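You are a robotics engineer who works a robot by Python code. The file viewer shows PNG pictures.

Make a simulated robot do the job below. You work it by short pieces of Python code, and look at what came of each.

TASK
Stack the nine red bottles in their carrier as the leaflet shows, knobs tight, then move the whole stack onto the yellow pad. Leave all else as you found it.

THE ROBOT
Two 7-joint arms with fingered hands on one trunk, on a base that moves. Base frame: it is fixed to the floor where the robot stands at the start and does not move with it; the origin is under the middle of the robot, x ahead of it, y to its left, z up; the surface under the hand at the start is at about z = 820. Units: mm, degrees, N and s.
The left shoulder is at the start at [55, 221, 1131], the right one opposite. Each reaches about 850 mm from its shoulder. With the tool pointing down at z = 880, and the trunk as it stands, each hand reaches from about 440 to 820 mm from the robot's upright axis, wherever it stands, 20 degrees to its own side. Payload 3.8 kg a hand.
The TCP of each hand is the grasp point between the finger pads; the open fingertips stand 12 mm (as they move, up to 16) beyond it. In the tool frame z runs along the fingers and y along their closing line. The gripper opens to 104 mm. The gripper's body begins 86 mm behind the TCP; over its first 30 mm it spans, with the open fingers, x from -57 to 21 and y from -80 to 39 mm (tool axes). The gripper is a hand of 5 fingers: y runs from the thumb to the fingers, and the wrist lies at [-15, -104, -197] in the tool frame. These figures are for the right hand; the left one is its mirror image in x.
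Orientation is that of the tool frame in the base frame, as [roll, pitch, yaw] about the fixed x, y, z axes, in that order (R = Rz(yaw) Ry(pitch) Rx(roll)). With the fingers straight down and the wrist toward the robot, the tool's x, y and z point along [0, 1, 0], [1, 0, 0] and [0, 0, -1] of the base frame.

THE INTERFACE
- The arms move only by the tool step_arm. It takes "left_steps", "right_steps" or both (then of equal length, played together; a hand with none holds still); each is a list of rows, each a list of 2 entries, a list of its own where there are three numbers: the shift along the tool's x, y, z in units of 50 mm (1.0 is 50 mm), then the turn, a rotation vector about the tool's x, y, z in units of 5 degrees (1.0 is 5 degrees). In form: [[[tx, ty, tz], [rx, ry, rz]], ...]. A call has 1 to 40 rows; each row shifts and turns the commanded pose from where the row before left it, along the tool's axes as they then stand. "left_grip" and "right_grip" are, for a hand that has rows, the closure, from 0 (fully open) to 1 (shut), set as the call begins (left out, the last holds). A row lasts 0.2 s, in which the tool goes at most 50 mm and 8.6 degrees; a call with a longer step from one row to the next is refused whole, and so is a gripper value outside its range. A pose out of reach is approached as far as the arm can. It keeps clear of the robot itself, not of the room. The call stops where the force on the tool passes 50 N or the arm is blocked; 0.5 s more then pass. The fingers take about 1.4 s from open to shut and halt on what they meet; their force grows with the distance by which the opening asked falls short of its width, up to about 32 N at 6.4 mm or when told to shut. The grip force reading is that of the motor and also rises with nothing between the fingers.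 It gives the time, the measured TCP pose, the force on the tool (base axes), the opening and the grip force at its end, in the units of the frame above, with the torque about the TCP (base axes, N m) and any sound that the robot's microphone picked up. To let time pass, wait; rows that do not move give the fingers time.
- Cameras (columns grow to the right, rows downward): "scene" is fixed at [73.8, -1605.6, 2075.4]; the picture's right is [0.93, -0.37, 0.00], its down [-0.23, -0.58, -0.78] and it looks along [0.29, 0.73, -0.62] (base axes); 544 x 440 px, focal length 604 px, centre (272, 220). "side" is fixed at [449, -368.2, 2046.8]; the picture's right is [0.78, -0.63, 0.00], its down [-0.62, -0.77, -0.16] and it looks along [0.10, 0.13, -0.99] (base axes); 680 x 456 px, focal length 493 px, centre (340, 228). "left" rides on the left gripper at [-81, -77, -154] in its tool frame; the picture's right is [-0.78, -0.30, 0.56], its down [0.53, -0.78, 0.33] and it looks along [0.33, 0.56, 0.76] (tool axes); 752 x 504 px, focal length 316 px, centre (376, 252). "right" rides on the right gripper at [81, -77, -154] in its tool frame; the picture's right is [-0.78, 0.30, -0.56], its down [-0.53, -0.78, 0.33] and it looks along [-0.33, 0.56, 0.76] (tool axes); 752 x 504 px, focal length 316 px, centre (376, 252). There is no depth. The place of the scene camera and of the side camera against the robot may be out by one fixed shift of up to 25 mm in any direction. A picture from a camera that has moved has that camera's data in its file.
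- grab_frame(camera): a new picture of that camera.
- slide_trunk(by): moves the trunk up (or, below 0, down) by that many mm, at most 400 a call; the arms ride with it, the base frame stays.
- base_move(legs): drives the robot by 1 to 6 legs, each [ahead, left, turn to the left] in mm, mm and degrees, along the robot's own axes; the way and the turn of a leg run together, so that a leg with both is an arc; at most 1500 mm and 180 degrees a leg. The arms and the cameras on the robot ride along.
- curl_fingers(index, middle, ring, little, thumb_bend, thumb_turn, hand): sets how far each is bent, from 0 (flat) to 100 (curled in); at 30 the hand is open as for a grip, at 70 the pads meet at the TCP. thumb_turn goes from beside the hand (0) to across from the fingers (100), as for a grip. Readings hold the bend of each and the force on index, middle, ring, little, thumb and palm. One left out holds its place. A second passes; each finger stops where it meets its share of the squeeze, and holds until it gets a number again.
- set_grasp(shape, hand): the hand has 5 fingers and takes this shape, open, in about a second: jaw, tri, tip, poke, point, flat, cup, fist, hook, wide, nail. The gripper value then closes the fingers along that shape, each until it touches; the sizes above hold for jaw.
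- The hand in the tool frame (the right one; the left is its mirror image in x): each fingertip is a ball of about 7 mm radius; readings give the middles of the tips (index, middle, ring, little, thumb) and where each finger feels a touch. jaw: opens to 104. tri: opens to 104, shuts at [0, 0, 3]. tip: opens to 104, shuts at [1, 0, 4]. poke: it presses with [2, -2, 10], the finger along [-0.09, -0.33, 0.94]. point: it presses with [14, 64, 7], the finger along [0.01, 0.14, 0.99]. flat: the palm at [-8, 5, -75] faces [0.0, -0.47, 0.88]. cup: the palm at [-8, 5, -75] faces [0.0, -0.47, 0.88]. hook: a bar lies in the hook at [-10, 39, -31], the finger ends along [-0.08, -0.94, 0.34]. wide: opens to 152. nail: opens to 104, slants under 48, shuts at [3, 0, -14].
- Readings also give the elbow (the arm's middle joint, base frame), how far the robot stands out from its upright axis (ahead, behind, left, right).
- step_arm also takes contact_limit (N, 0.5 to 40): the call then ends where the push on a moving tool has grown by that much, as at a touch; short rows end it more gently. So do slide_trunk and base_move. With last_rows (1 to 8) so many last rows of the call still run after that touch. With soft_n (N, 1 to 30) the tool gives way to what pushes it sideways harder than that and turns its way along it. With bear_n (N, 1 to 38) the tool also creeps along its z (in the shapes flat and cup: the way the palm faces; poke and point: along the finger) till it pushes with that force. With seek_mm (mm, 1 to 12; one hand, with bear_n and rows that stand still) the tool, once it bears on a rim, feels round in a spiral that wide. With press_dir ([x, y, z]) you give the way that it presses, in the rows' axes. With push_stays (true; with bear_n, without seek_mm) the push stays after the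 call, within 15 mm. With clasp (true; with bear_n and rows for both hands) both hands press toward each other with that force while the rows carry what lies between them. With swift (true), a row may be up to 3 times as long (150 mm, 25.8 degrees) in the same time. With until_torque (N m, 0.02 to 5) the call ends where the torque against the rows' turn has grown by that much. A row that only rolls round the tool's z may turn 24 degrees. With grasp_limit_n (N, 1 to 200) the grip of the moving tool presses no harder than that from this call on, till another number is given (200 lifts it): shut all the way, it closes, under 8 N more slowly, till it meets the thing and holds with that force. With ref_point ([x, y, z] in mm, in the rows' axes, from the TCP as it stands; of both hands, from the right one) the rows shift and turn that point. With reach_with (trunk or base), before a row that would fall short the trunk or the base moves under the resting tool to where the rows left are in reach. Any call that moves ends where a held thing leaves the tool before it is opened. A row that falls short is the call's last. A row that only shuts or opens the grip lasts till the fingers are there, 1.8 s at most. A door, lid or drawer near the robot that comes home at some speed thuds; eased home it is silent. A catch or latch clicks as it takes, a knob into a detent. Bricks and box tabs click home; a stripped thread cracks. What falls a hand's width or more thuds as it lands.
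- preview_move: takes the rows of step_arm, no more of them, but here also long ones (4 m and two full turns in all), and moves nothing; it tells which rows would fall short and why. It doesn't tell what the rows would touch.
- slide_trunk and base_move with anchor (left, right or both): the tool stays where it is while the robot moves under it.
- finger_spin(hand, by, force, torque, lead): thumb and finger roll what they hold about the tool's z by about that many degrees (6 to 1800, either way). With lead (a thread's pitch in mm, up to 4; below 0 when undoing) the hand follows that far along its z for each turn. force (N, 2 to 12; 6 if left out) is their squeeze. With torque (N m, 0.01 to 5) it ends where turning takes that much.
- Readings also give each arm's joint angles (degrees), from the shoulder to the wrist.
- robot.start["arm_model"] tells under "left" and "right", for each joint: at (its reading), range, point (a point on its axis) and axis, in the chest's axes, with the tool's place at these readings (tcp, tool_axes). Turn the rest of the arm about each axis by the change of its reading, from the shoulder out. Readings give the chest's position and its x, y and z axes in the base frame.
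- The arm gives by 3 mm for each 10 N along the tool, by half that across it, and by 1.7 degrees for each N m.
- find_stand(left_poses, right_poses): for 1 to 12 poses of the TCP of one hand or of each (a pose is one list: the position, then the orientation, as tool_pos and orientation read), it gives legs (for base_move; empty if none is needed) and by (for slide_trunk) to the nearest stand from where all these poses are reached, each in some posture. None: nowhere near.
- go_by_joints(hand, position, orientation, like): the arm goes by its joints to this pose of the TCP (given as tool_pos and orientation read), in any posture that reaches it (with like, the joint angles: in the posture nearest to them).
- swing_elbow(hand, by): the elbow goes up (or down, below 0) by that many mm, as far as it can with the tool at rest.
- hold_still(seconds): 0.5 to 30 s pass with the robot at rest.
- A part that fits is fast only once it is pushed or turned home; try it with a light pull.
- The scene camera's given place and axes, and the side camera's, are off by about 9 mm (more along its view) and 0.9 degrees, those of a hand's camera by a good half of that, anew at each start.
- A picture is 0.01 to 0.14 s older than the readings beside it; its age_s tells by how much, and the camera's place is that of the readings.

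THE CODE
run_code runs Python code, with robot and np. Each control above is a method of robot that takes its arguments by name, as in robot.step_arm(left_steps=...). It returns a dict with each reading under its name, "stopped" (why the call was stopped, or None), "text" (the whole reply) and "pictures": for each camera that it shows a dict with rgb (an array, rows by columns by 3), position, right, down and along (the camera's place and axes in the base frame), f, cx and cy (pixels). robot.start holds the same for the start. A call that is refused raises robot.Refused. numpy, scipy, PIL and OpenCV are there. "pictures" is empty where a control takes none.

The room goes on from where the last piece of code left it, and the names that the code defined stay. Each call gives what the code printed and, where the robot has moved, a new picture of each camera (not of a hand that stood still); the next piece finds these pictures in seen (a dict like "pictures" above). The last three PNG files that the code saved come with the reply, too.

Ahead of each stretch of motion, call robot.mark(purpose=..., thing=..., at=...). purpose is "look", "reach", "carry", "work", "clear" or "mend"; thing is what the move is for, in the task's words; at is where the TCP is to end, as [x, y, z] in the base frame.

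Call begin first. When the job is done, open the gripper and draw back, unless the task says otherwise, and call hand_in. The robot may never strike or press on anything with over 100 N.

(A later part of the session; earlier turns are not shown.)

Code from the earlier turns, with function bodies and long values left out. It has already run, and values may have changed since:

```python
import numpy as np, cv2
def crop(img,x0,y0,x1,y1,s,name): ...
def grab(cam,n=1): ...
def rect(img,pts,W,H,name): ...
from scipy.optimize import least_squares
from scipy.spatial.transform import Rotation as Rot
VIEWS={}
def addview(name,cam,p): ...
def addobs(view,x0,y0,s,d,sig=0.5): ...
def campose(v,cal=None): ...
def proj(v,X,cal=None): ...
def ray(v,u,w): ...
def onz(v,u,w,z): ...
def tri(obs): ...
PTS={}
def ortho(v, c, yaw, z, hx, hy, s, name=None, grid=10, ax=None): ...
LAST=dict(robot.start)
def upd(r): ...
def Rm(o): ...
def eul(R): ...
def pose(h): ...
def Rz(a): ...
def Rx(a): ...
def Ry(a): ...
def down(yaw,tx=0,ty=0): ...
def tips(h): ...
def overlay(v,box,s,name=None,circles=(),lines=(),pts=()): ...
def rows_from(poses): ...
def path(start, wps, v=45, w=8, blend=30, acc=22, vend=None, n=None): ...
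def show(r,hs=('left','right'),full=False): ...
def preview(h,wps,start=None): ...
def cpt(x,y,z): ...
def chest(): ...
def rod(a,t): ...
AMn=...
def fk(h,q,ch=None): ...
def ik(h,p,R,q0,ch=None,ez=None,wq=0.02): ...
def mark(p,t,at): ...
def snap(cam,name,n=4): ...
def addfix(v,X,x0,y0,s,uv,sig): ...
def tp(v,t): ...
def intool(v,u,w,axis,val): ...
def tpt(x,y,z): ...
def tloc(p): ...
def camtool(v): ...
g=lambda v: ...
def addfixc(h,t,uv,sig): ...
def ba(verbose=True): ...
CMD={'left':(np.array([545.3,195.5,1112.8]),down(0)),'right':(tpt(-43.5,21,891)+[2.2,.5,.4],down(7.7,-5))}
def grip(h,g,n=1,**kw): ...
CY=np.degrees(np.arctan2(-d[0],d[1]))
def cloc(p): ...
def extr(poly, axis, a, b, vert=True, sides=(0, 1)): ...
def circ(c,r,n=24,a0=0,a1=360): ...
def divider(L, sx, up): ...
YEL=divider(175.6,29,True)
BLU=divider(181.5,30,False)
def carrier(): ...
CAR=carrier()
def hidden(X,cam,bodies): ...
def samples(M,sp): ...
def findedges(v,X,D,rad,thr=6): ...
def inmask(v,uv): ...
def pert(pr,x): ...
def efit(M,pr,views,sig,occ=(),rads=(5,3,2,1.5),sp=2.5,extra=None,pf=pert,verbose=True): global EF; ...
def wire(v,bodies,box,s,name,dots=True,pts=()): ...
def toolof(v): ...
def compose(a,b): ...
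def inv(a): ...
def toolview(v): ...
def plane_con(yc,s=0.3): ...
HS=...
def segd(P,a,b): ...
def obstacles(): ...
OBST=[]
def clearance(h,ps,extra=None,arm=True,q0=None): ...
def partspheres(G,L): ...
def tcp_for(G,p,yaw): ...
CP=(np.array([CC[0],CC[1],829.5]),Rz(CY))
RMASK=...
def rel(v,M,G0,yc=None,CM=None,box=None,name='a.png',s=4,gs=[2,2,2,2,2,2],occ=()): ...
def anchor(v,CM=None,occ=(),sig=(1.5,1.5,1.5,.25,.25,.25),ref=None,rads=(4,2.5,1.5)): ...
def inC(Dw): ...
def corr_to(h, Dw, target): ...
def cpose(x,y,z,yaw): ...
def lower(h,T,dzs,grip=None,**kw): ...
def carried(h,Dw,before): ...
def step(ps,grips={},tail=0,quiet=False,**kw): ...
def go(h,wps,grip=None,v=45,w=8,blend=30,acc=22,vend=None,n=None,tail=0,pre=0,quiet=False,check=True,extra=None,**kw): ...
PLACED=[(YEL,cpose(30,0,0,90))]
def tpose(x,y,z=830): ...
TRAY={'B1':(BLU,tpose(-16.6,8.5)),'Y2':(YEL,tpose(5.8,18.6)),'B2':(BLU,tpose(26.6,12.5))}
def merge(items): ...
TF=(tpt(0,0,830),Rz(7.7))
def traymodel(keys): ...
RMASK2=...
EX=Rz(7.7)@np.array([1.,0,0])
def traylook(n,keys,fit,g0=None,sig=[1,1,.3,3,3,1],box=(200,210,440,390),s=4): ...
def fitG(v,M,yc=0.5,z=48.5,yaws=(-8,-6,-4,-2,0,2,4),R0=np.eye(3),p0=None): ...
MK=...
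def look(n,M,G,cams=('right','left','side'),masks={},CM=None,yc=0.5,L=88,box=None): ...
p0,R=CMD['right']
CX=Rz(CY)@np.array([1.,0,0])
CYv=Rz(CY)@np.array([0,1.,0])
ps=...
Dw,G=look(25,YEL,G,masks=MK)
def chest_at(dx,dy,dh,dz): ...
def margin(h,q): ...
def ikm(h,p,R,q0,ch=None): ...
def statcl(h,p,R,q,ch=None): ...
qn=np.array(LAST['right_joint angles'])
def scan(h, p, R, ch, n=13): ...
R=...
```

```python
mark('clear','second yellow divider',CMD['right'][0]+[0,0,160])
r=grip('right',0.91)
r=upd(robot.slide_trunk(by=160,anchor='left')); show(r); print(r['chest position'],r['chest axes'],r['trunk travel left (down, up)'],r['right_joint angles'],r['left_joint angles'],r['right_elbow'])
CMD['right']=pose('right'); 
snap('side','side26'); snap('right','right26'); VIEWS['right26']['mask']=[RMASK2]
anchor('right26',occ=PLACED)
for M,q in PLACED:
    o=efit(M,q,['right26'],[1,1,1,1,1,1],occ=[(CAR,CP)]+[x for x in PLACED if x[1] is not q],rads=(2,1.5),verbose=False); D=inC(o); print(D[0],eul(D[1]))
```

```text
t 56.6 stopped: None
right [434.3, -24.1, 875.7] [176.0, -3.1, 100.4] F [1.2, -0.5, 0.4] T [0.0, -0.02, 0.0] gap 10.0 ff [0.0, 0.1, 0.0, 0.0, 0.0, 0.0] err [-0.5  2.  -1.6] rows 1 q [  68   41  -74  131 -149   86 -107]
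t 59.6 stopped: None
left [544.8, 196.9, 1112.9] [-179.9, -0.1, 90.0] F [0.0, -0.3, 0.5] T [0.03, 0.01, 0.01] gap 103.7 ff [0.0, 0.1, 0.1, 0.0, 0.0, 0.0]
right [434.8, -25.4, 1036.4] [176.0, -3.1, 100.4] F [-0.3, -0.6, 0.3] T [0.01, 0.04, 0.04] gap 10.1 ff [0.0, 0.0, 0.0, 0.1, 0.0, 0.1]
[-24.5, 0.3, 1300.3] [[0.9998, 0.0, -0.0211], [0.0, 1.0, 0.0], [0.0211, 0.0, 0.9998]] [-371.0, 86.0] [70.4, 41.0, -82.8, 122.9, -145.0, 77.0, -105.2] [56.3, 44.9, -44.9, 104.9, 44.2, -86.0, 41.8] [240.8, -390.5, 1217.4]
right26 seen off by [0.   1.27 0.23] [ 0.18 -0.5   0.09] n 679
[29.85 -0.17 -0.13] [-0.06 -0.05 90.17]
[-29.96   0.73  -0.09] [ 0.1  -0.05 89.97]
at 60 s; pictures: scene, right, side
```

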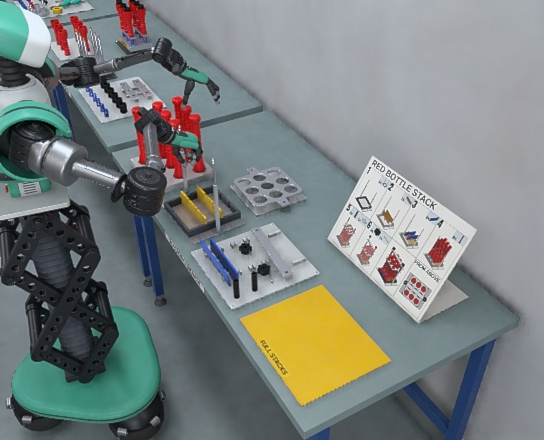

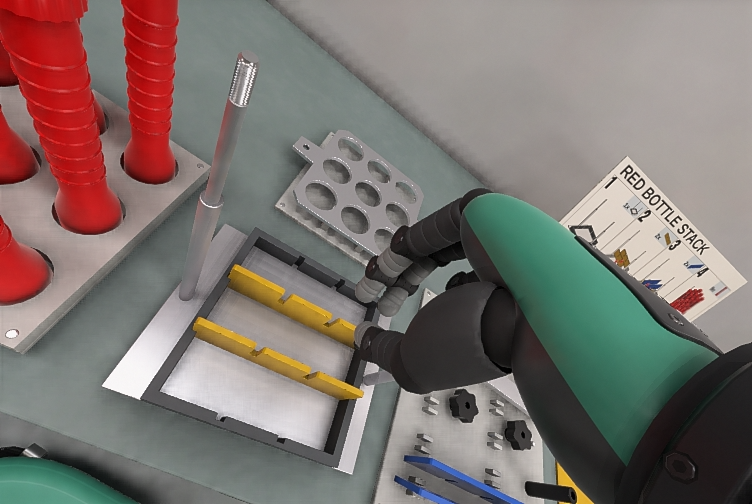

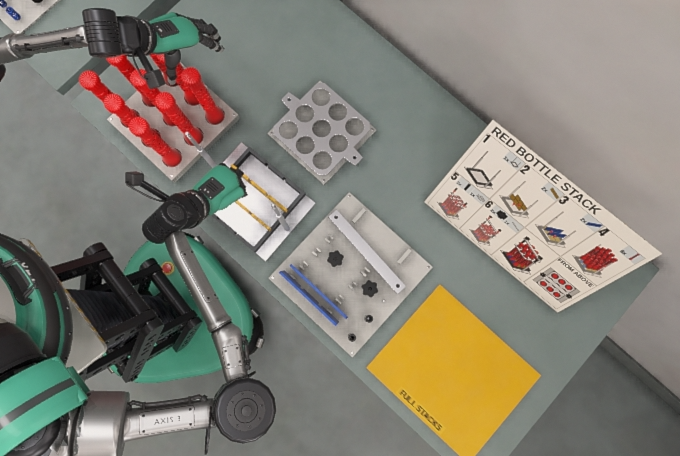

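```python
def flipq(q): return np.array(q)+[0,0,0,0,180,-2*q[5],180]
def ike(h,p,R,q0,ez,ch=None):
    def res(q):
        a,B,J,_=fk(h,q,ch); return np.concatenate([a-p,np.degrees(Rot.from_matrix(B.T@R).as_rotvec())*3,[(J[3][2]-ez)*.05]])
    return least_squares(res,q0).x
qn=np.array(LAST['right_joint angles'])
def simflip(A,B,ezA=1230,ezB=1210,pr=False):
    qA=ike('right',*A,np.array([40,80,-55,120,-130,40,-135.]),ezA); qB=flipq(ike('right',*B,np.array([40,80,-55,120,-130,40,-135.]),ezB))
    P=[];cl=[]
    for u in np.linspace(0,1,21):
        q=qA+(qB-qA)*u; a,Bm,J,_=fk('right',q); P.append(a); cl.append(statcl('right',a,Bm,q)[0])
        if pr and round(u*20)%2==0: print('   ',a.round(0),Bm[:,2].round(2),(a+Bm@[81,-77,-154]).round(0))
    P=np.array(P); print(qA.round(0),qB.round(0),'len',np.linalg.norm(np.diff(P,axis=0),axis=1).sum().round(0),'cl',min(cl),'zmin',P[:,2].min().round(0),'dev',segd(P,P[0],P[-1]).max().round(0)); return qA,qB
for A in[(np.array([430,-330,1000.]),down(10,0)),(np.array([460,-330,1030.]),down(20,-20)),(np.array([490,-300,1050.]),down(25,-30))]:
    for B in[(tpt(-16,8,940),down(7.7,0,-30)),(tpt(-5,-10,960),down(7.7,-15,-10)),(tpt(10,-10,1000),down(15,-25,0))]:
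        simflip(A,B)
```

```text
[  -7.   77.   -4.  121. -123.   52. -153.] [ 51.  66. -79. 119.  15. -74.  50.] len 644.0 cl 7 zmin 940.0 dev 246.0
[  -7.   77.   -4.  121. -123.   52. -153.] [  2.  75. -27. 121.  16. -41.  51.] len 535.0 cl 33 zmin 960.0 dev 201.0
[  -7.   77.   -4.  121. -123.   52. -153.] [-20.  73.  -0. 118.  33. -20.  37.] len 476.0 cl 46 zmin 1000.0 dev 172.0
[ -33.   75.   20.  119. -116.   26. -172.] [ 51.  66. -79. 119.  15. -74.  50.] len 549.0 cl 74 zmin 940.0 dev 187.0
[ -33.   75.   20.  119. -116.   26. -172.] [  2.  75. -27. 121.  16. -41.  51.] len 470.0 cl 86 zmin 960.0 dev 153.0
[ -33.   75.   20.  119. -116.   26. -172.] [-20.  73.  -0. 118.  33. -20.  37.] len 405.0 cl 99 zmin 1000.0 dev 138.0
[ -18.   77.    3.  116. -110.   14. -179.] [ 51.  66. -79. 119.  15. -74.  50.] len 511.0 cl 81 zmin 940.0 dev 150.0
[ -18.   77.    3.  116. -110.   14. -179.] [  2.  75. -27. 121.  16. -41.  51.] len 441.0 cl 90 zmin 960.0 dev 122.0
[ -18.   77.    3.  116. -110.   14. -179.] [-20.  73.  -0. 118.  33. -20.  37.] len 375.0 cl 99 zmin 1000.0 dev 109.0
at 60 s; pictures: none, as the robot has not moved
```

```python
mark('reach','blue divider',tpt(-16,8,876))
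r=go('right',[(cpt(-70,-50,1045),down(10,-3)),(cpt(-76,-180,1045),down(11,-8)),(np.array([450,-330,1030.]),down(14,-18))],v=48,blend=35,acc=20)
qA=np.array(LAST['right_joint angles']); print(qA,LAST['right_elbow'])
Bp=(tpt(-16,8,925),down(7.7,0,-30))
for ez in(1150,1200,1250):
    qB=flipq(ike('right',*Bp,np.array([40,80,-55,120,-130,40,-135.]),ez)); P=[];cl=[]
    for u in np.linspace(0,1,21):
        q=qA+(qB-qA)*u; a,Bm,J,_=fk('right',q); P.append(a); cl.append(statcl('right',a,Bm,q)[0])
    P=np.array(P); print(qB.round(0),'len',np.linalg.norm(np.diff(P,axis=0),axis=1).sum().round(0),'cl',min(cl),'zmin',P[:,2].min().round(0),'dev',segd(P,P[0],P[-1]).max().round(0)); 
print(P[::2].round(0))
```

```text
clear {'rodR': (18, 3, 2)}
t 61.9 stopped: None
right [452.2, -329.4, 1031.5] [162.2, -0.5, 104.3] F [-0.5, -0.1, 0.2] T [0.02, -0.02, 0.01] gap 10.1 ff [0.1, 0.0, 0.0, 0.1, 0.1, 0.0] err [2.2 0.6 1.5] rows 9 q [  61   95  -82  123 -138   21 -134]
[  61.3   95.2  -81.9  123.4 -137.9   20.8 -134.5] [23.2, -514.6, 1304.0]
[ 24.  59. -50. 117.   8. -75.  39.] len 659.0 cl 31 zmin 925.0 dev 220.0
[ 48.  64. -77. 117.  13. -73.  50.] len 608.0 cl 41 zmin 925.0 dev 197.0
[  76.   64. -108.  117.   18.  -70.   61.] len 564.0 cl 38 zmin 925.0 dev 187.0
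[[ 451. -330. 1032.]
 [ 450. -255. 1051.]
 [ 459. -207. 1090.]
 [ 479. -191. 1132.]
 [ 507. -202. 1157.]
 [ 533. -230. 1156.]
 [ 550. -263. 1128.]
 [ 550. -290. 1080.]
 [ 532. -305. 1023.]
 [ 497. -308.  969.]
 [ 449. -303.  925.]]
at 62 s; pictures: scene, right, side
```

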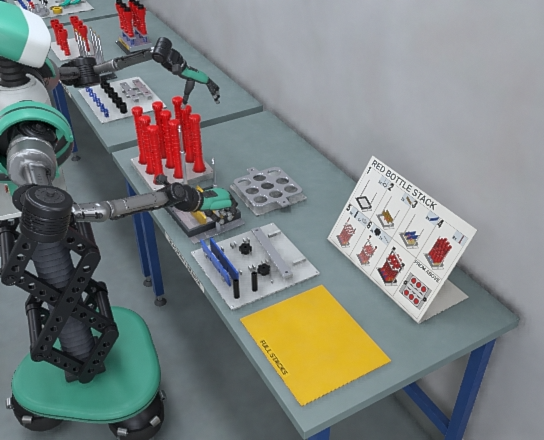

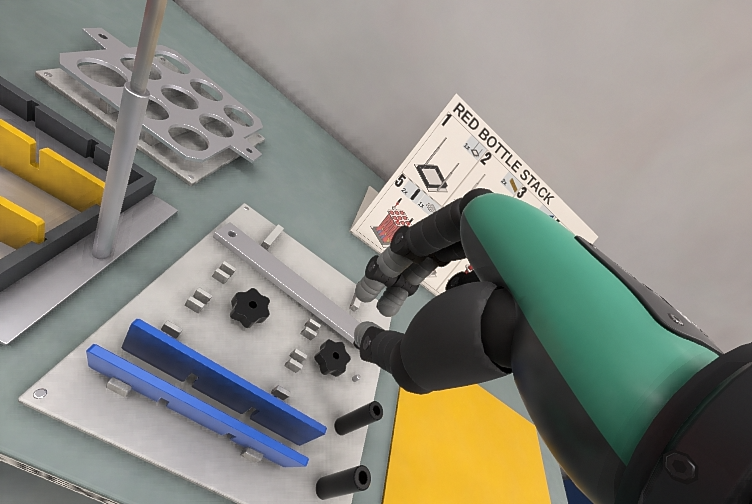

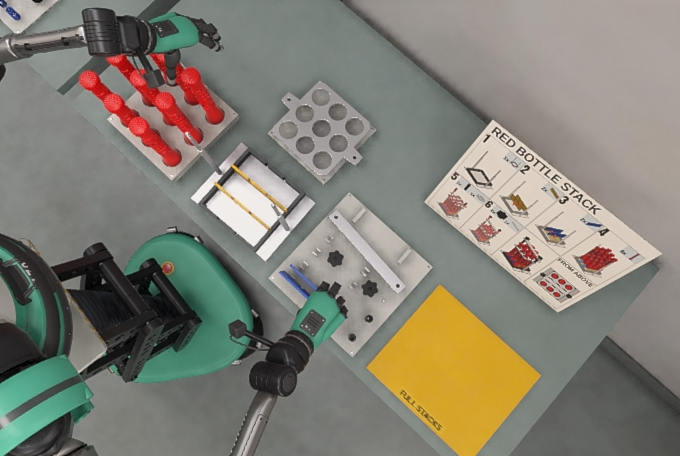

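```python
Bp=(tpt(-8,-30,965),down(7.7,-10,-8))
for ez in(1200,1250,1300):
    qB=flipq(ike('right',*Bp,np.array([40,80,-55,120,-130,40,-135.]),ez)); P=[];cl=[]
    for u in np.linspace(0,1,21):
        q=qA+(qB-qA)*u; a,Bm,J,_=fk('right',q); P.append(a); cl.append(statcl('right',a,Bm,q)[0])
    P=np.array(P); print(qB.round(0),'len',np.linalg.norm(np.diff(P,axis=0),axis=1).sum().round(0),'cl',min(cl),'zmin',P[:,2].min().round(0),'dev',segd(P,P[0],P[-1]).max().round(0))
    if ez==1250: qsel,clsel=qB,min(cl)
assert clsel>65
r=upd(robot.go_by_joints(hand='right',position=Bp[0].tolist(),orientation=eul(Bp[1]).tolist(),like=qsel.tolist())); show(r,('right',)); print(r['right_joint angles'],r['right_elbow'])
CMD['right']=Bp
```

```text
[ -3.  72. -16. 118.  31. -44.  37.] len 555.0 cl 56 zmin 965.0 dev 186.0
[ 24.  82. -48. 118.  28. -39.  51.] len 478.0 cl 77 zmin 965.0 dev 151.0
[ 111.   81. -139.  118.   23.  -34.   66.] len 411.0 cl 76 zmin 965.0 dev 133.0
t 65.8 stopped: None
right [462.8, -340.5, 964.5] [170.1, 7.9, 97.6] F [-0.3, 0.3, -1.8] T [-0.01, 0.02, -0.01] gap 10.1 ff [0.0, 0.0, 0.1, 0.0, 0.0, 0.0]
[22.8, 81.9, -46.5, 118.3, 28.1, -39.2, 50.7] [56.8, -508.6, 1250.2]
at 66 s; pictures: scene, right, side
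```

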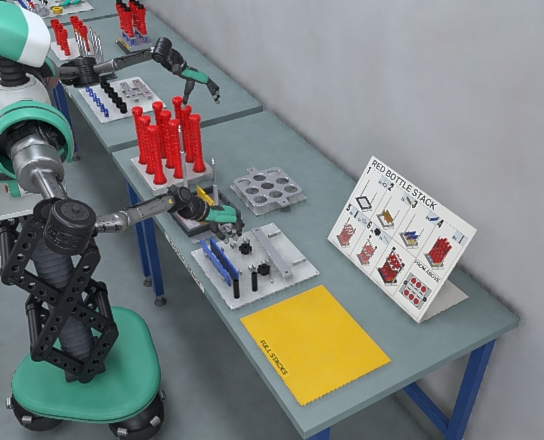

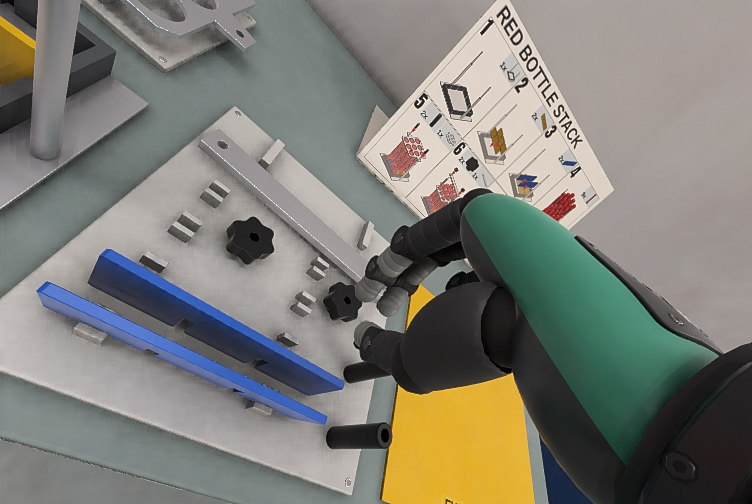

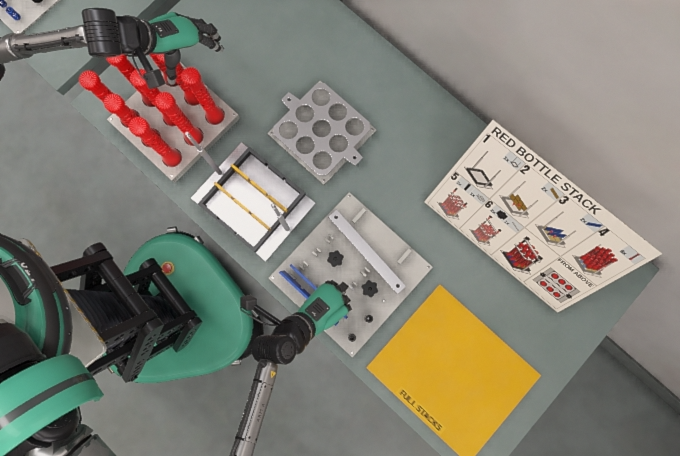

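```python
RK=(np.array([440,262,0]),8)
v=snap('right','right27'); VIEWS[v]['mask']=[RMASK2]
anchor(v,traymodel(['B1']),ref=TF,sig=(1.5,1.5,1.5,.15,.15,.15))
o=efit(BLU,(tpt(-38,15.4,830),Rz(97.7)@Rx(-9)),[v],[1,1,.3,3,.5,1],rads=(4,2,1.5)); TRAY['B2']=(BLU,o)
print(tloc(o[0]),eul(Rz(-97.7)@o[1]),'top',tloc(o[0]+o[1]@[0,3,50]),tloc(o[0]+o[1]@[0,-3,50]))
Rb=down(7.7,0,-29)
r=go('right',[(tpt(-16,10,920),Rb),(tpt(-16,11,899),Rb)],v=30,acc=14,blend=12,tail=1); print(r['right_fingertips'])
v=snap('right','right28'); VIEWS[v]['mask']=[RMASK2]
anchor(v,merge([(BLU,compose(inv(TF),TRAY['B1'][1]))]),ref=TF,occ=[TRAY['B2']],sig=(1.5,1.5,1.5,.2,.2,.2)); tt=toolof(v); print(tloc(tt[0]),eul(tt[1]),eul(Rb))
print([tloc(tt[0]+tt[1]@np.array(t)) for t in np.array(LAST['right_fingertips'])[[0,1,4]]])
wire(v,[TRAY['B1'],TRAY['B2']],(150,130,500,440),3,'a.png',pts=list(PTS.values()))
```

```text
right27 seen off by [ 0.46 -0.48 -0.52] [ 0.04 -0.27 -0.03] n 277
fit [-0.14 -0.1  -0.13  0.08  0.63  0.24] n 278 med px 0.2 sd [0.07 0.13 0.27 0.36 0.08 0.09]
[-38.15  15.32 829.87] [-8.39 -0.17  0.24] top [-48.41  15.14 878.9 ] [-42.47  15.16 879.77]
clear {}
t 67.4 stopped: None
right [449.0, -301.4, 898.5] [-179.9, 28.9, 97.8] F [0.2, 0.0, 0.5] T [-0.02, 0.03, 0.02] gap 10.1 ff [0.0, 0.0, 0.1, 0.0, 0.0, 0.0] err [ 0.3 -1.2 -0.5] rows 6 q [ 26  58 -55 114   7 -72  43]
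[[10.0, 11.8, 3.8], [-8.8, 11.8, 3.4], [-24.1, -7.0, -56.0], [-35.1, -7.4, -61.7], [-0.8, -12.0, 3.1]]
right28 seen off by [ 0.1  -0.75 -0.83] [-0.29 -0.54 -0.19] n 221
[-16.01  10.32 900.02] [-179.45   28.66   98.29] [180.   29.   97.7]
[array([ -4.32,  17.34, 891.79]), array([ -4.15,   1.03, 901.16]), array([-28.02,   8.06, 897.79])]
at 67 s; pictures: scene, right, side, a.png
```

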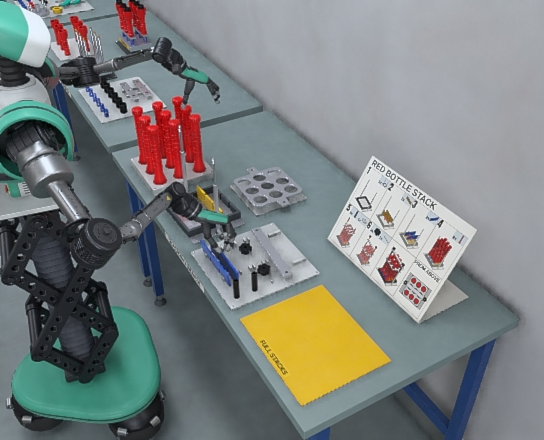

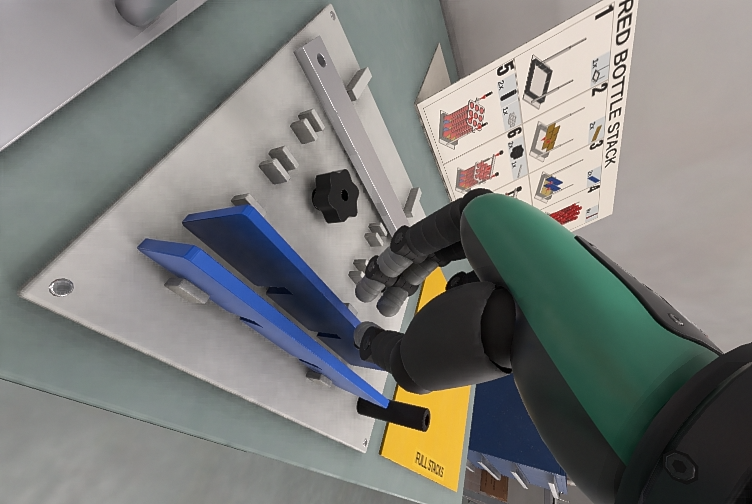

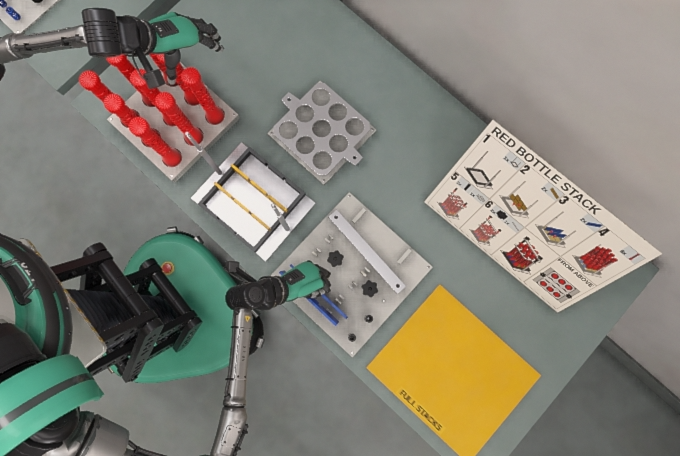

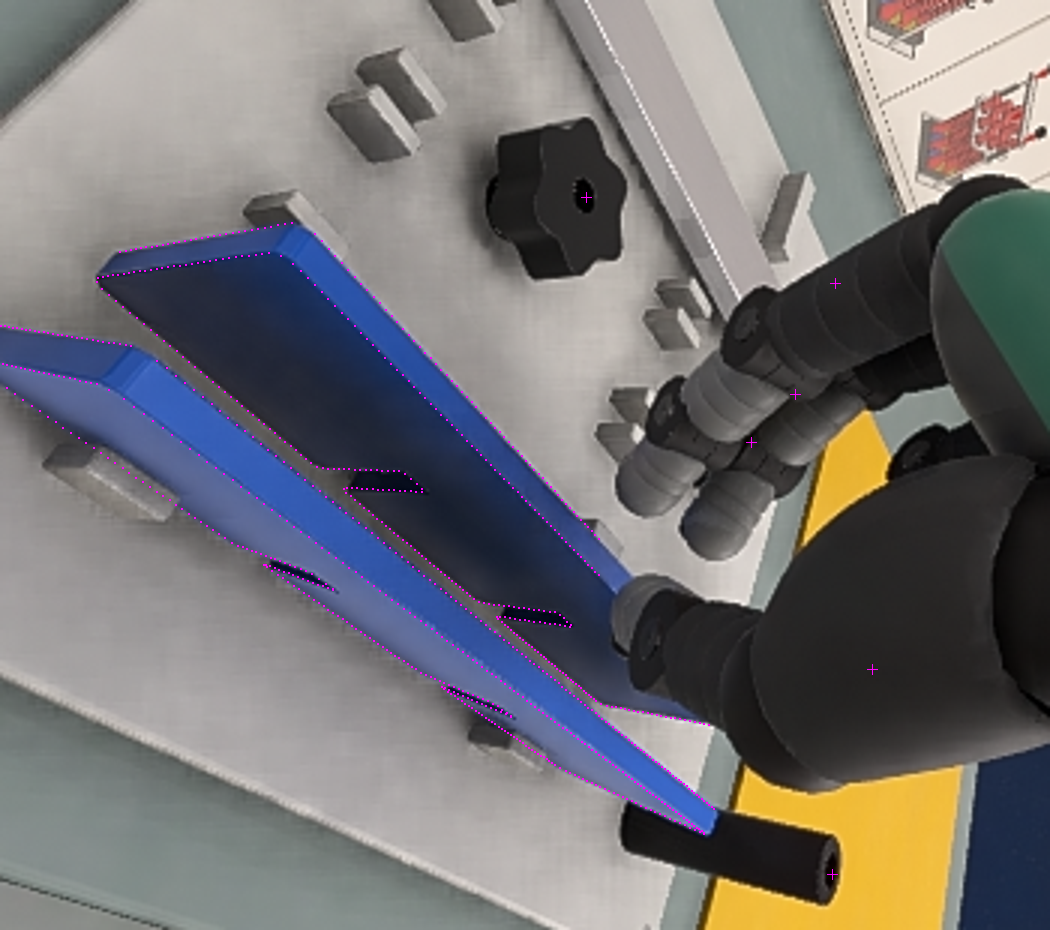

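```python
off=CMD['right'][0]-tt[0]
ps=[CMD['right']]+[(tpt(-16,11,z)+off,Rb) for z in(897,893,889,885,881.5,878.5,876.5,875.7)]
r=step({'right':ps},contact_limit=4); print(r.get('right_touch'))
if r['stopped'] is None and max(r['right_finger forces'])<1.5:
    r=grip('right',1.0); print(r['right_touch'])
    mark('carry','blue divider, across the yellow ones',cpt(-3,29,876))
    p0,R=CMD['right']
    ps=[CMD['right']]+[(p0+EX*x+[0,0,z],R) for x,z in[(0,3),(1,10),(2,22),(3,40),(2,58),(0,68)]]
    r=step({'right':ps}); print(r['right_touch'])
    v=snap('right','right29'); VIEWS[v]['mask']=[RMASK]
    R0=Ry(29); GB=fitG(v,BLU,0.5,R0=R0,p0=R0@[-2.6,0,45.7],yaws=(-4,-2,0,2,4))
    wire('t_'+v,[(BLU,GB)],(150,130,500,440),3,'a.png')
```

```text
t 69.4 stopped: None
right [448.8, -299.7, 874.3] [180.0, 28.8, 97.8] F [0.1, 0.2, 0.1] T [-0.01, 0.01, 0.01] gap 10.1 ff [0.1, 0.0, 0.1, 0.0, 0.1, 0.0] err [ 0.2 -0.1 -0.4] rows 8 q [ 24  56 -56 111   4 -69  44]
None
t 70.7 stopped: None
right [448.8, -299.6, 873.9] [-179.9, 28.8, 97.8] F [-0.2, 0.4, 0.5] T [-0.04, -0.01, 0.01] gap 1.5 ff [15.4, 14.6, 0.0, 0.0, 30.0, 0.0] err [ 0.2 -0.  -0.8] rows 1 q [ 24  56 -56 111   4 -69  44]
[[10.2, 2.3, 3.0], [-9.1, 3.1, 2.3], None, None, [0.7, -2.6, 2.1]]
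t 72.4 stopped: None
right [449.0, -300.2, 942.1] [180.0, 28.8, 97.8] F [-0.1, 0.2, -0.4] T [0.05, -0.01, -0.02] gap 1.2 ff [15.3, 14.9, 0.0, 0.0, 30.2, 0.1] err [ 0.4 -0.6 -0.6] rows 6 q [ 28  61 -51 119  12 -76  40]
[[9.9, 3.6, 2.8], [-8.5, 2.5, 2.9], None, None, [-0.6, -3.2, 1.6]]
G 158 [18.72 -3.29 41.03] [ 3.91 -0.59  2.58]
at 72 s; pictures: scene, right, side, a.png
```

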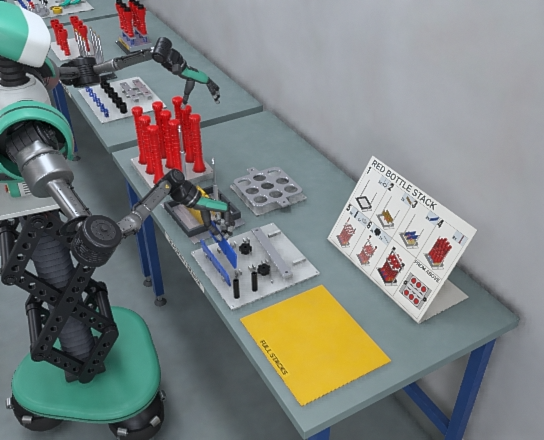

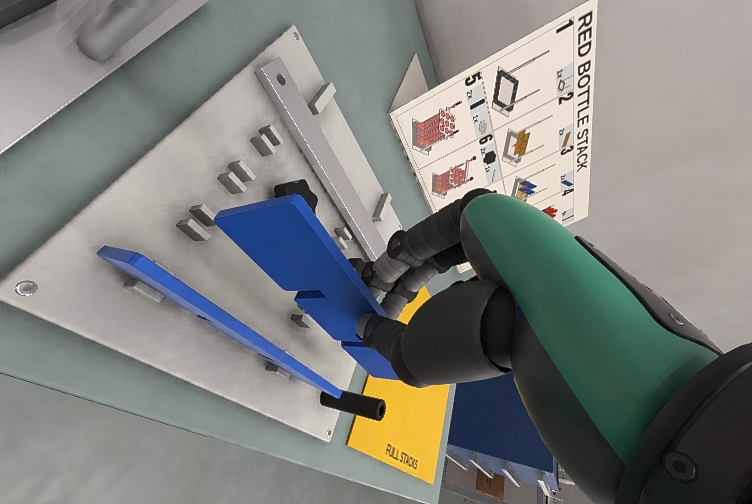

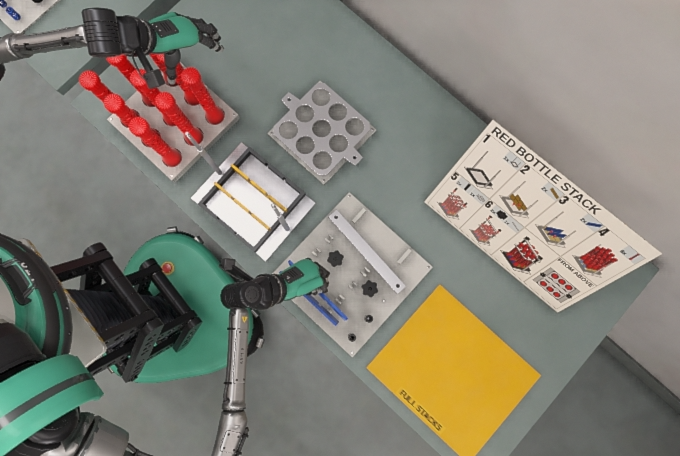

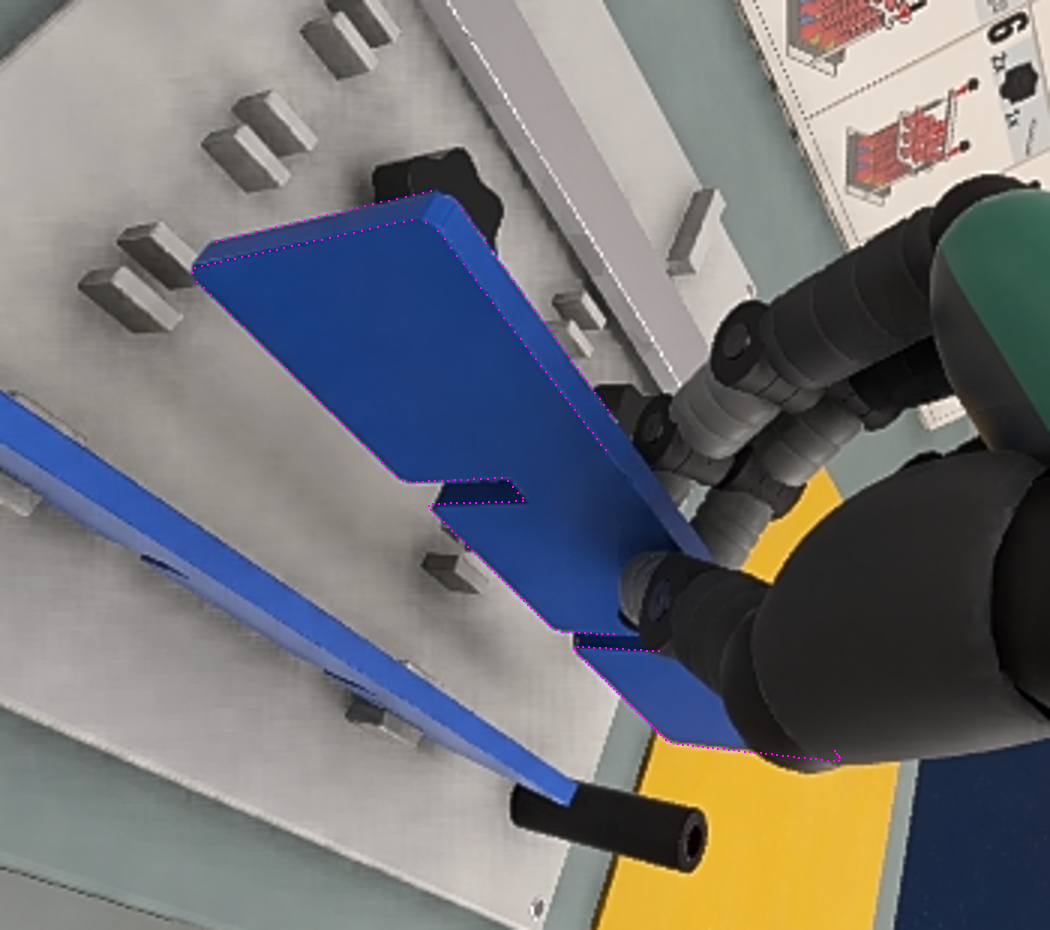

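```python
def rkpt(i,j,z): return np.array([440,262,0])+Rz(7.7)@np.array([-2.5+75*i,9+75*j,z])
OBST[:]=[(f'b{i}{j}',rkpt(i,j,850),rkpt(i,j,1055),24) for i in(-1,0,1) for j in(-1,0)]
def bpose(G,x,y,z,yaw): return compose(cpose(x,y,z,yaw),inv(GB if G is None else G))
wps=[bpose(GB,-74,-160,66,92),bpose(GB,-78,-50,64,105),bpose(GB,-60,5,62,150),bpose(GB,-15,27,60,178),bpose(GB,0,29,54,180)]
ps=path(CMD['right'],wps,v=38,w=8,blend=35,acc=14); print(len(ps),clearance('right',ps,partspheres(GB,182)))
print(statcl('right',*bpose(GB,0,29,0,180),ik('right',*bpose(GB,0,29,0,180),np.array([40,40,-60,100,60,-40,-60.]))[0]))
print(robot.preview_move(right_steps=rows_from(ps+[bpose(GB,0,29,0,180)]))['text'])
```

```text
19 {'rodL': (32, 17, 2), 'rodR': (12, 9, 15)}
(25, 'rodR', 12)
every row is in reach
right fingertips at the last pose, as now bent (base frame): [[447.0, 12.0, 868.0], [464.0, 16.0, 876.0], [449.0, -4.0, 944.0], [457.0, -4.0, 954.0], [458.0, 0.0, 872.0]]
at 72 s; pictures: scene, side
```

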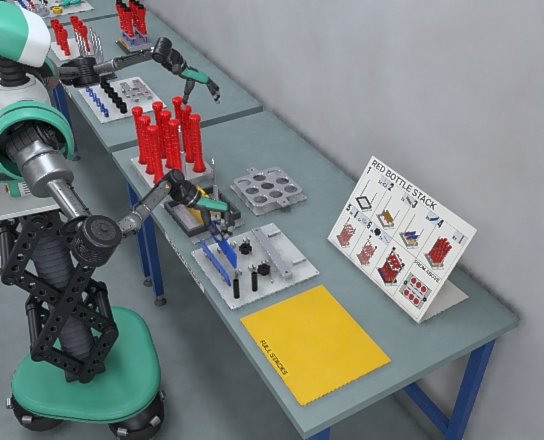

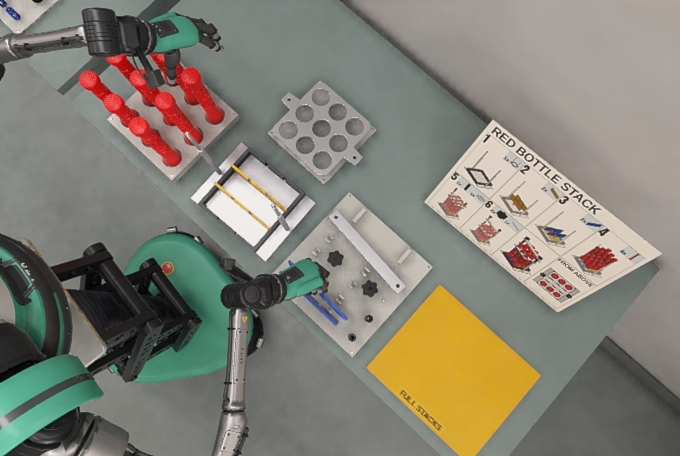

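```python
wps=[bpose(GB,-74,-160,66,91),bpose(GB,-78,-35,64,103),bpose(GB,-60,18,62,148),bpose(GB,-15,29,60,178),bpose(GB,0,29,54,180)]
r=go('right',wps,v=38,w=8,blend=35,acc=14,tail=1,extra=partspheres(GB,182))
MK={'left':[[(640,395),(752,425),(752,470),(640,420)]],'side':[]}
for c in('right','left','side'): snap(c,c+'30',3)
Dw=compose(toolof('right30'),GB)
wire('right30',[(CAR,CP),(BLU,Dw)]+PLACED,(100,60,500,460),3,'a.png')
wire('left30',[(CAR,CP),(BLU,Dw)]+PLACED,(552,180,752,504),3,'b.png')
```

```text
clear {'rodL': (32, 18, 2), 'rodR': (21, 4, 2)}
t 76.8 stopped: None
right [457.8, 3.9, 929.8] [175.5, 28.6, -169.0] F [-0.1, -0.4, 0.6] T [0.02, 0.02, -0.03] gap 1.6 ff [14.5, 14.9, 0.0, 0.0, 29.4, 0.0] err [ 1.7 -2.6  1.2] rows 19 q [ 64  41 -90 100  84 -29 -62]
at 77 s; pictures: scene, right, side, a.png, b.png
```

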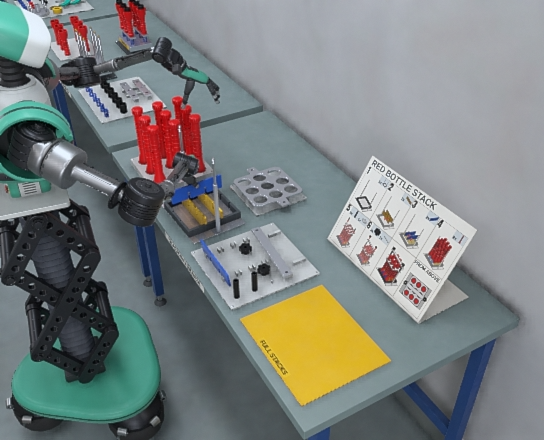

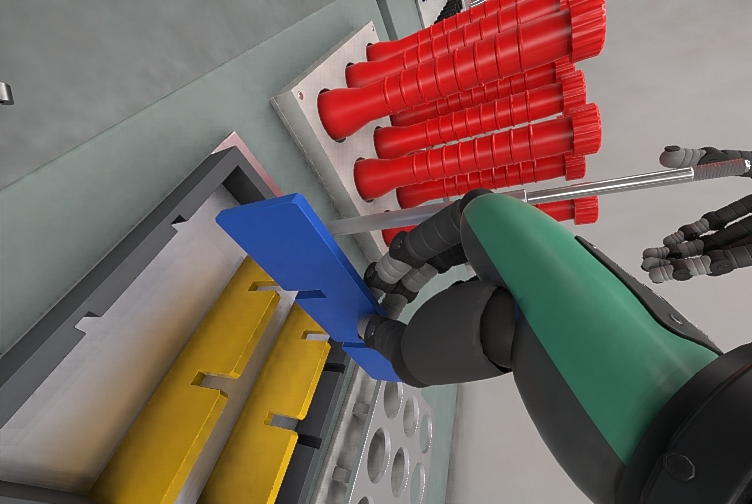

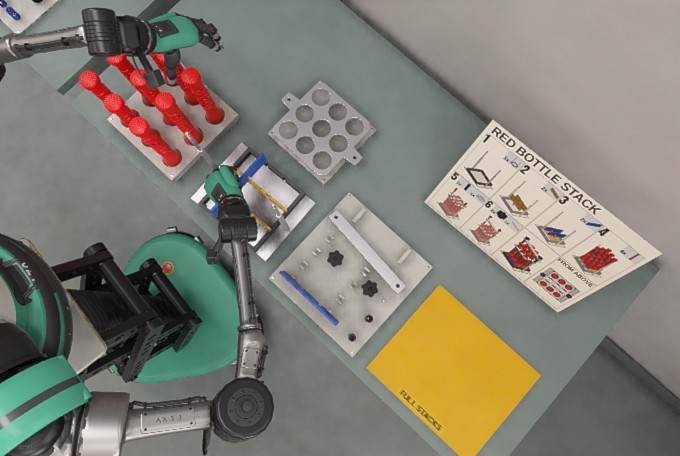

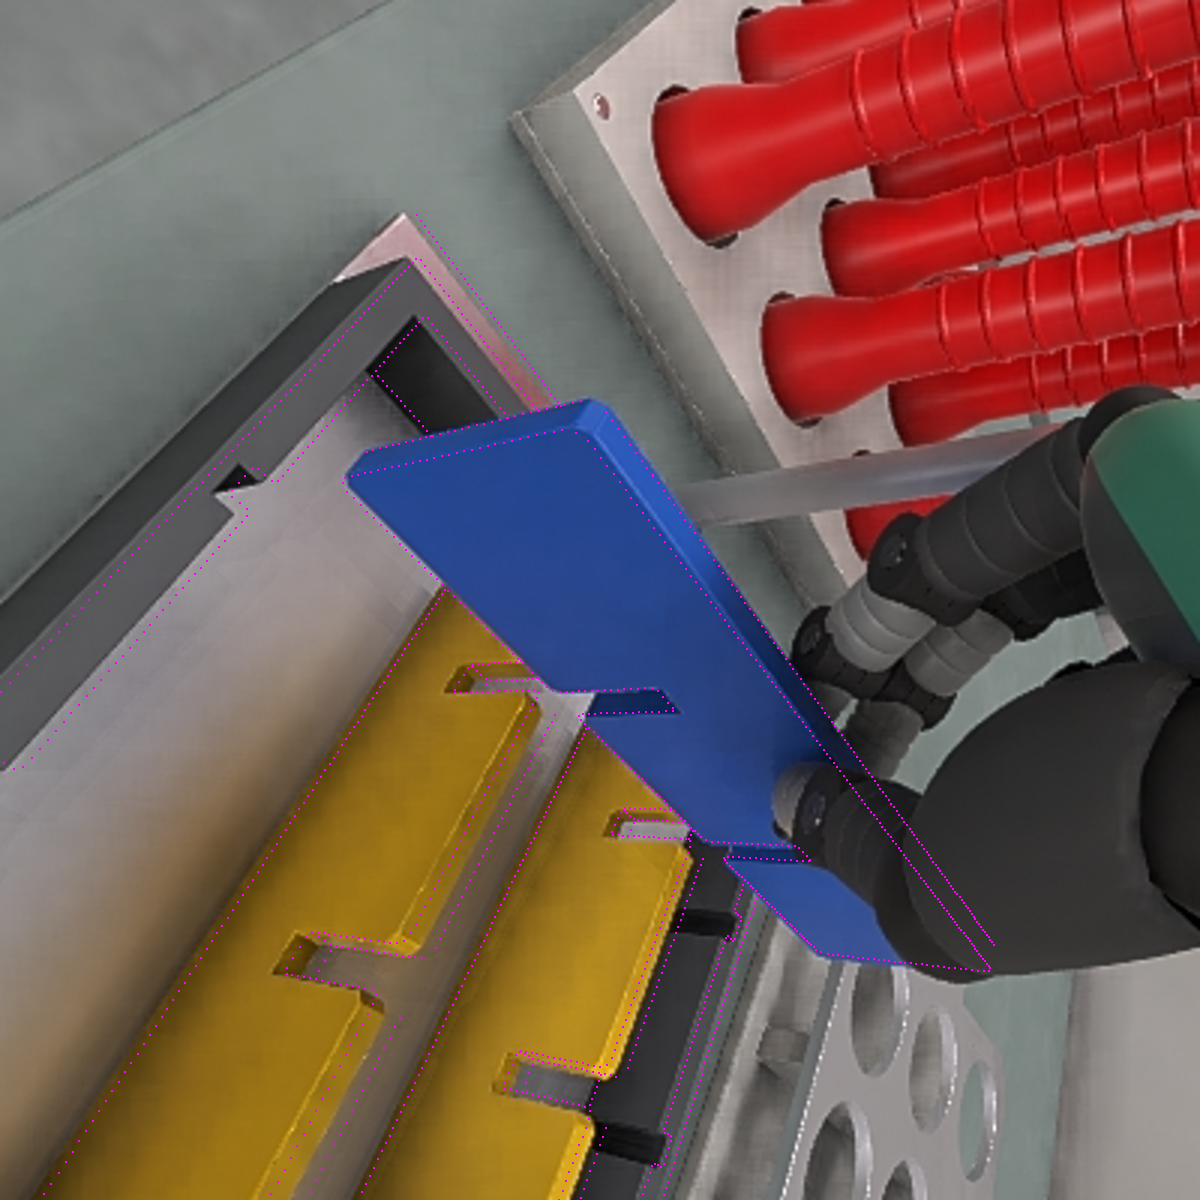

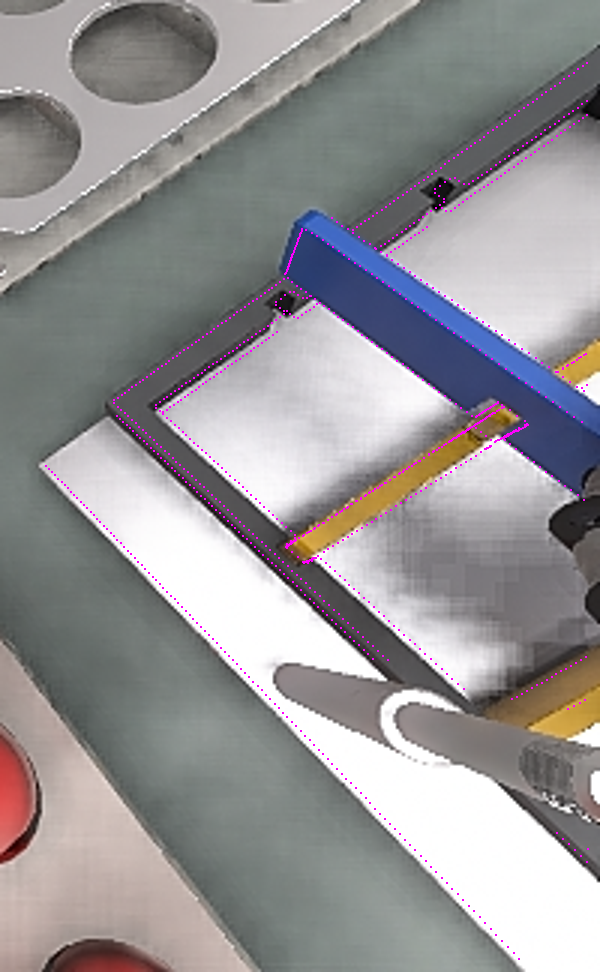

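```python
PLACED=[(YEL,cpose(29.9,-0.2,0,90)),(YEL,cpose(-30,0.6,0,90))]
def fullmodel(): return merge([(CAR,(np.zeros(3),np.eye(3)))]+[(M,inC(q)) for M,q in PLACED])
def look(n,M,G,cams=('right','left'),masks={},L=91,new=True):
    vs=[]; Dw=None; CM=fullmodel()
    for c in cams:
        v=f'{c}{n}'
        if new: snap(c,v,3)
        VIEWS[v]['mask']=masks.get(c,[RMASK] if c=='right' else [])
        if c=='right': G=efit(M,G,[toolview(v)],[1]*6,extra=None,rads=(2.5,1.5),verbose=False); Dw=compose(toolof(v),G)
        anchor(v,CM,occ=[(M,Dw)],rads=(7,4,2.5,1.5) if c=='right' else (4,2.5,1.5),sig=(2,2,2,.4,.4,.4)); vs.append(v)
        if c=='right': Dw=compose(toolof(v),G); D=inC(Dw); print('hand cam only',D[0],eul(D[1]))
    Dw=efit(M,Dw,vs,[1]*6,occ=[(CM,CP)],rads=(2.5,1.5)); D=inC(Dw)
    print(D[0],eul(D[1]),'ends',[(D[0]+D[1]@[x,0,0]).round(2) for x in(L,-L)])
    return Dw,compose(inv(toolof(vs[0])),Dw)
MK={'left':[[(640,395),(752,420),(752,470),(640,420)],[(730,345),(752,330),(752,395),(740,390)]]}
Dw,GB=look(30,BLU,GB,masks=MK,new=False)
wire('right30',[(fullmodel(),CP),(BLU,Dw)],(60,120,420,480),3,'a.png')
```

```text
right30 seen off by [-0.52 -0.83 -1.64] [ 0.32 -0.36  0.15] n 636
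hand cam only [ 1.82 28.19 55.78] [  0.24  -0.34 179.5 ]
left30 seen off by [1.08 2.18 2.13] [ 0.35 -0.32  0.23] n 493
fit [-0.32 -0.3   0.29 -0.13  0.06  0.11] n 292 med px 0.24 sd [0.09 0.08 0.11 0.1  0.1  0.06]
[ 1.45 27.95 56.08] [  0.36  -0.42 179.61] ends [array([-89.54,  28.58,  56.74]), array([92.45, 27.33, 55.41])]
at 77 s; pictures: a.png
```

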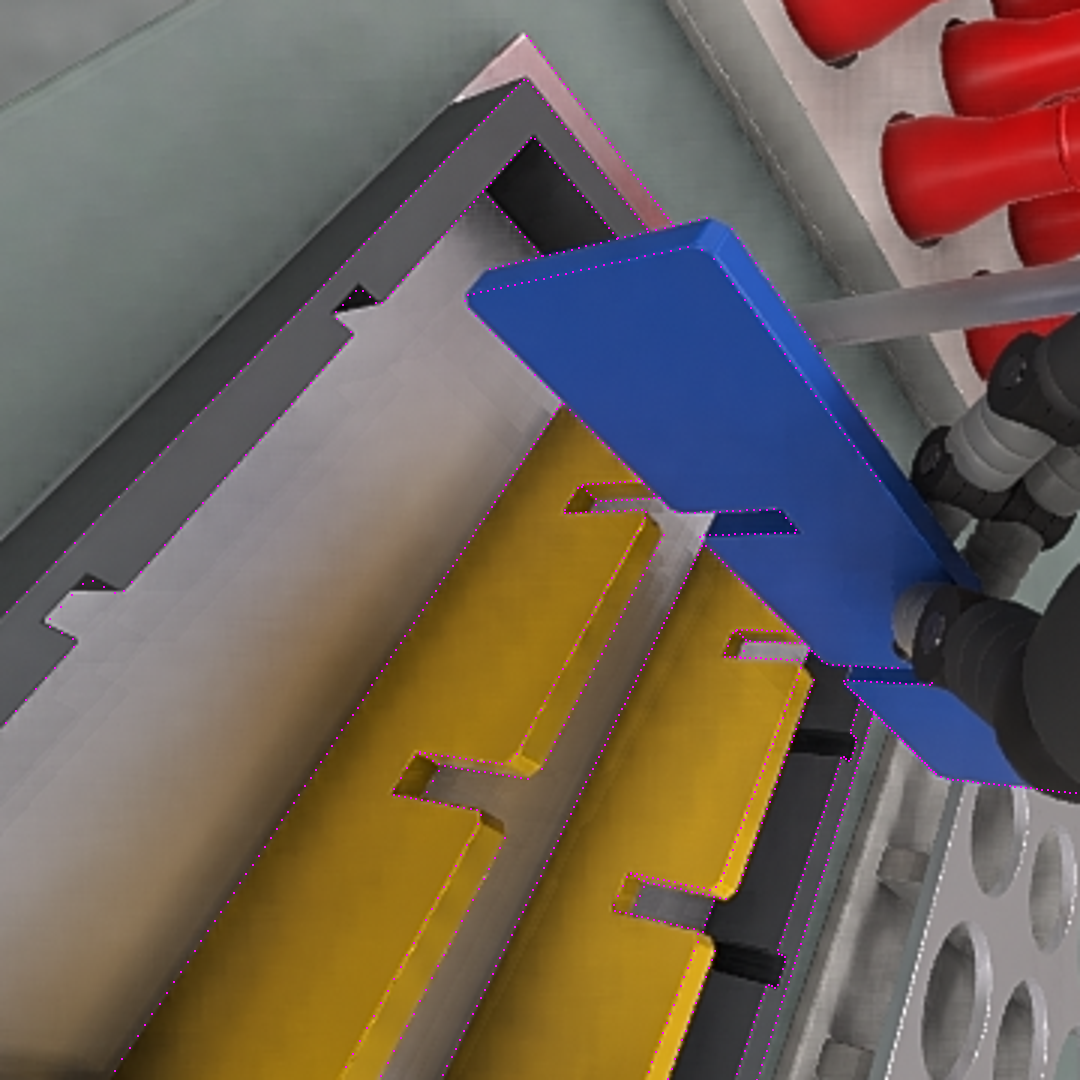

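```python
T=corr_to('right',Dw,cpose(0,29.1,56,180))
r=lower('right',T,[1,3,5.5,8,11,15,20,24,27,28.2],contact_limit=3,tail=1)
Dw,GB=look(31,BLU,GB,masks=MK)
```

```text
t 79.2 stopped: None
right [454.4, 7.7, 899.5] [175.2, 28.9, -168.6] F [0.0, 0.1, -0.5] T [0.01, 0.01, 0.02] gap 1.0 ff [13.9, 15.7, 0.1, 0.0, 29.7, 0.0] err [ 0.2  0.7 -0.8] rows 10 q [ 62  40 -92  96  86 -26 -67]
right31 seen off by [-1.86 -2.32 -1.39] [ 0.22 -0.21  0.09] n 596
hand cam only [-0.42 30.83 26.68] [   0.51   -0.15 -178.89]
left31 seen off by [0.9  2.2  3.94] [ 0.11 -0.64  0.19] n 487
fit [-0.05  0.07 -0.33 -0.21  0.13  0.05] n 266 med px 0.24 sd [0.11 0.08 0.14 0.1  0.12 0.06]
[-0.45 30.91 26.35] [   0.7    -0.32 -178.84] ends [array([-91.43,  29.06,  26.85]), array([90.53, 32.75, 25.85])]
at 79 s; pictures: scene, right, side
```

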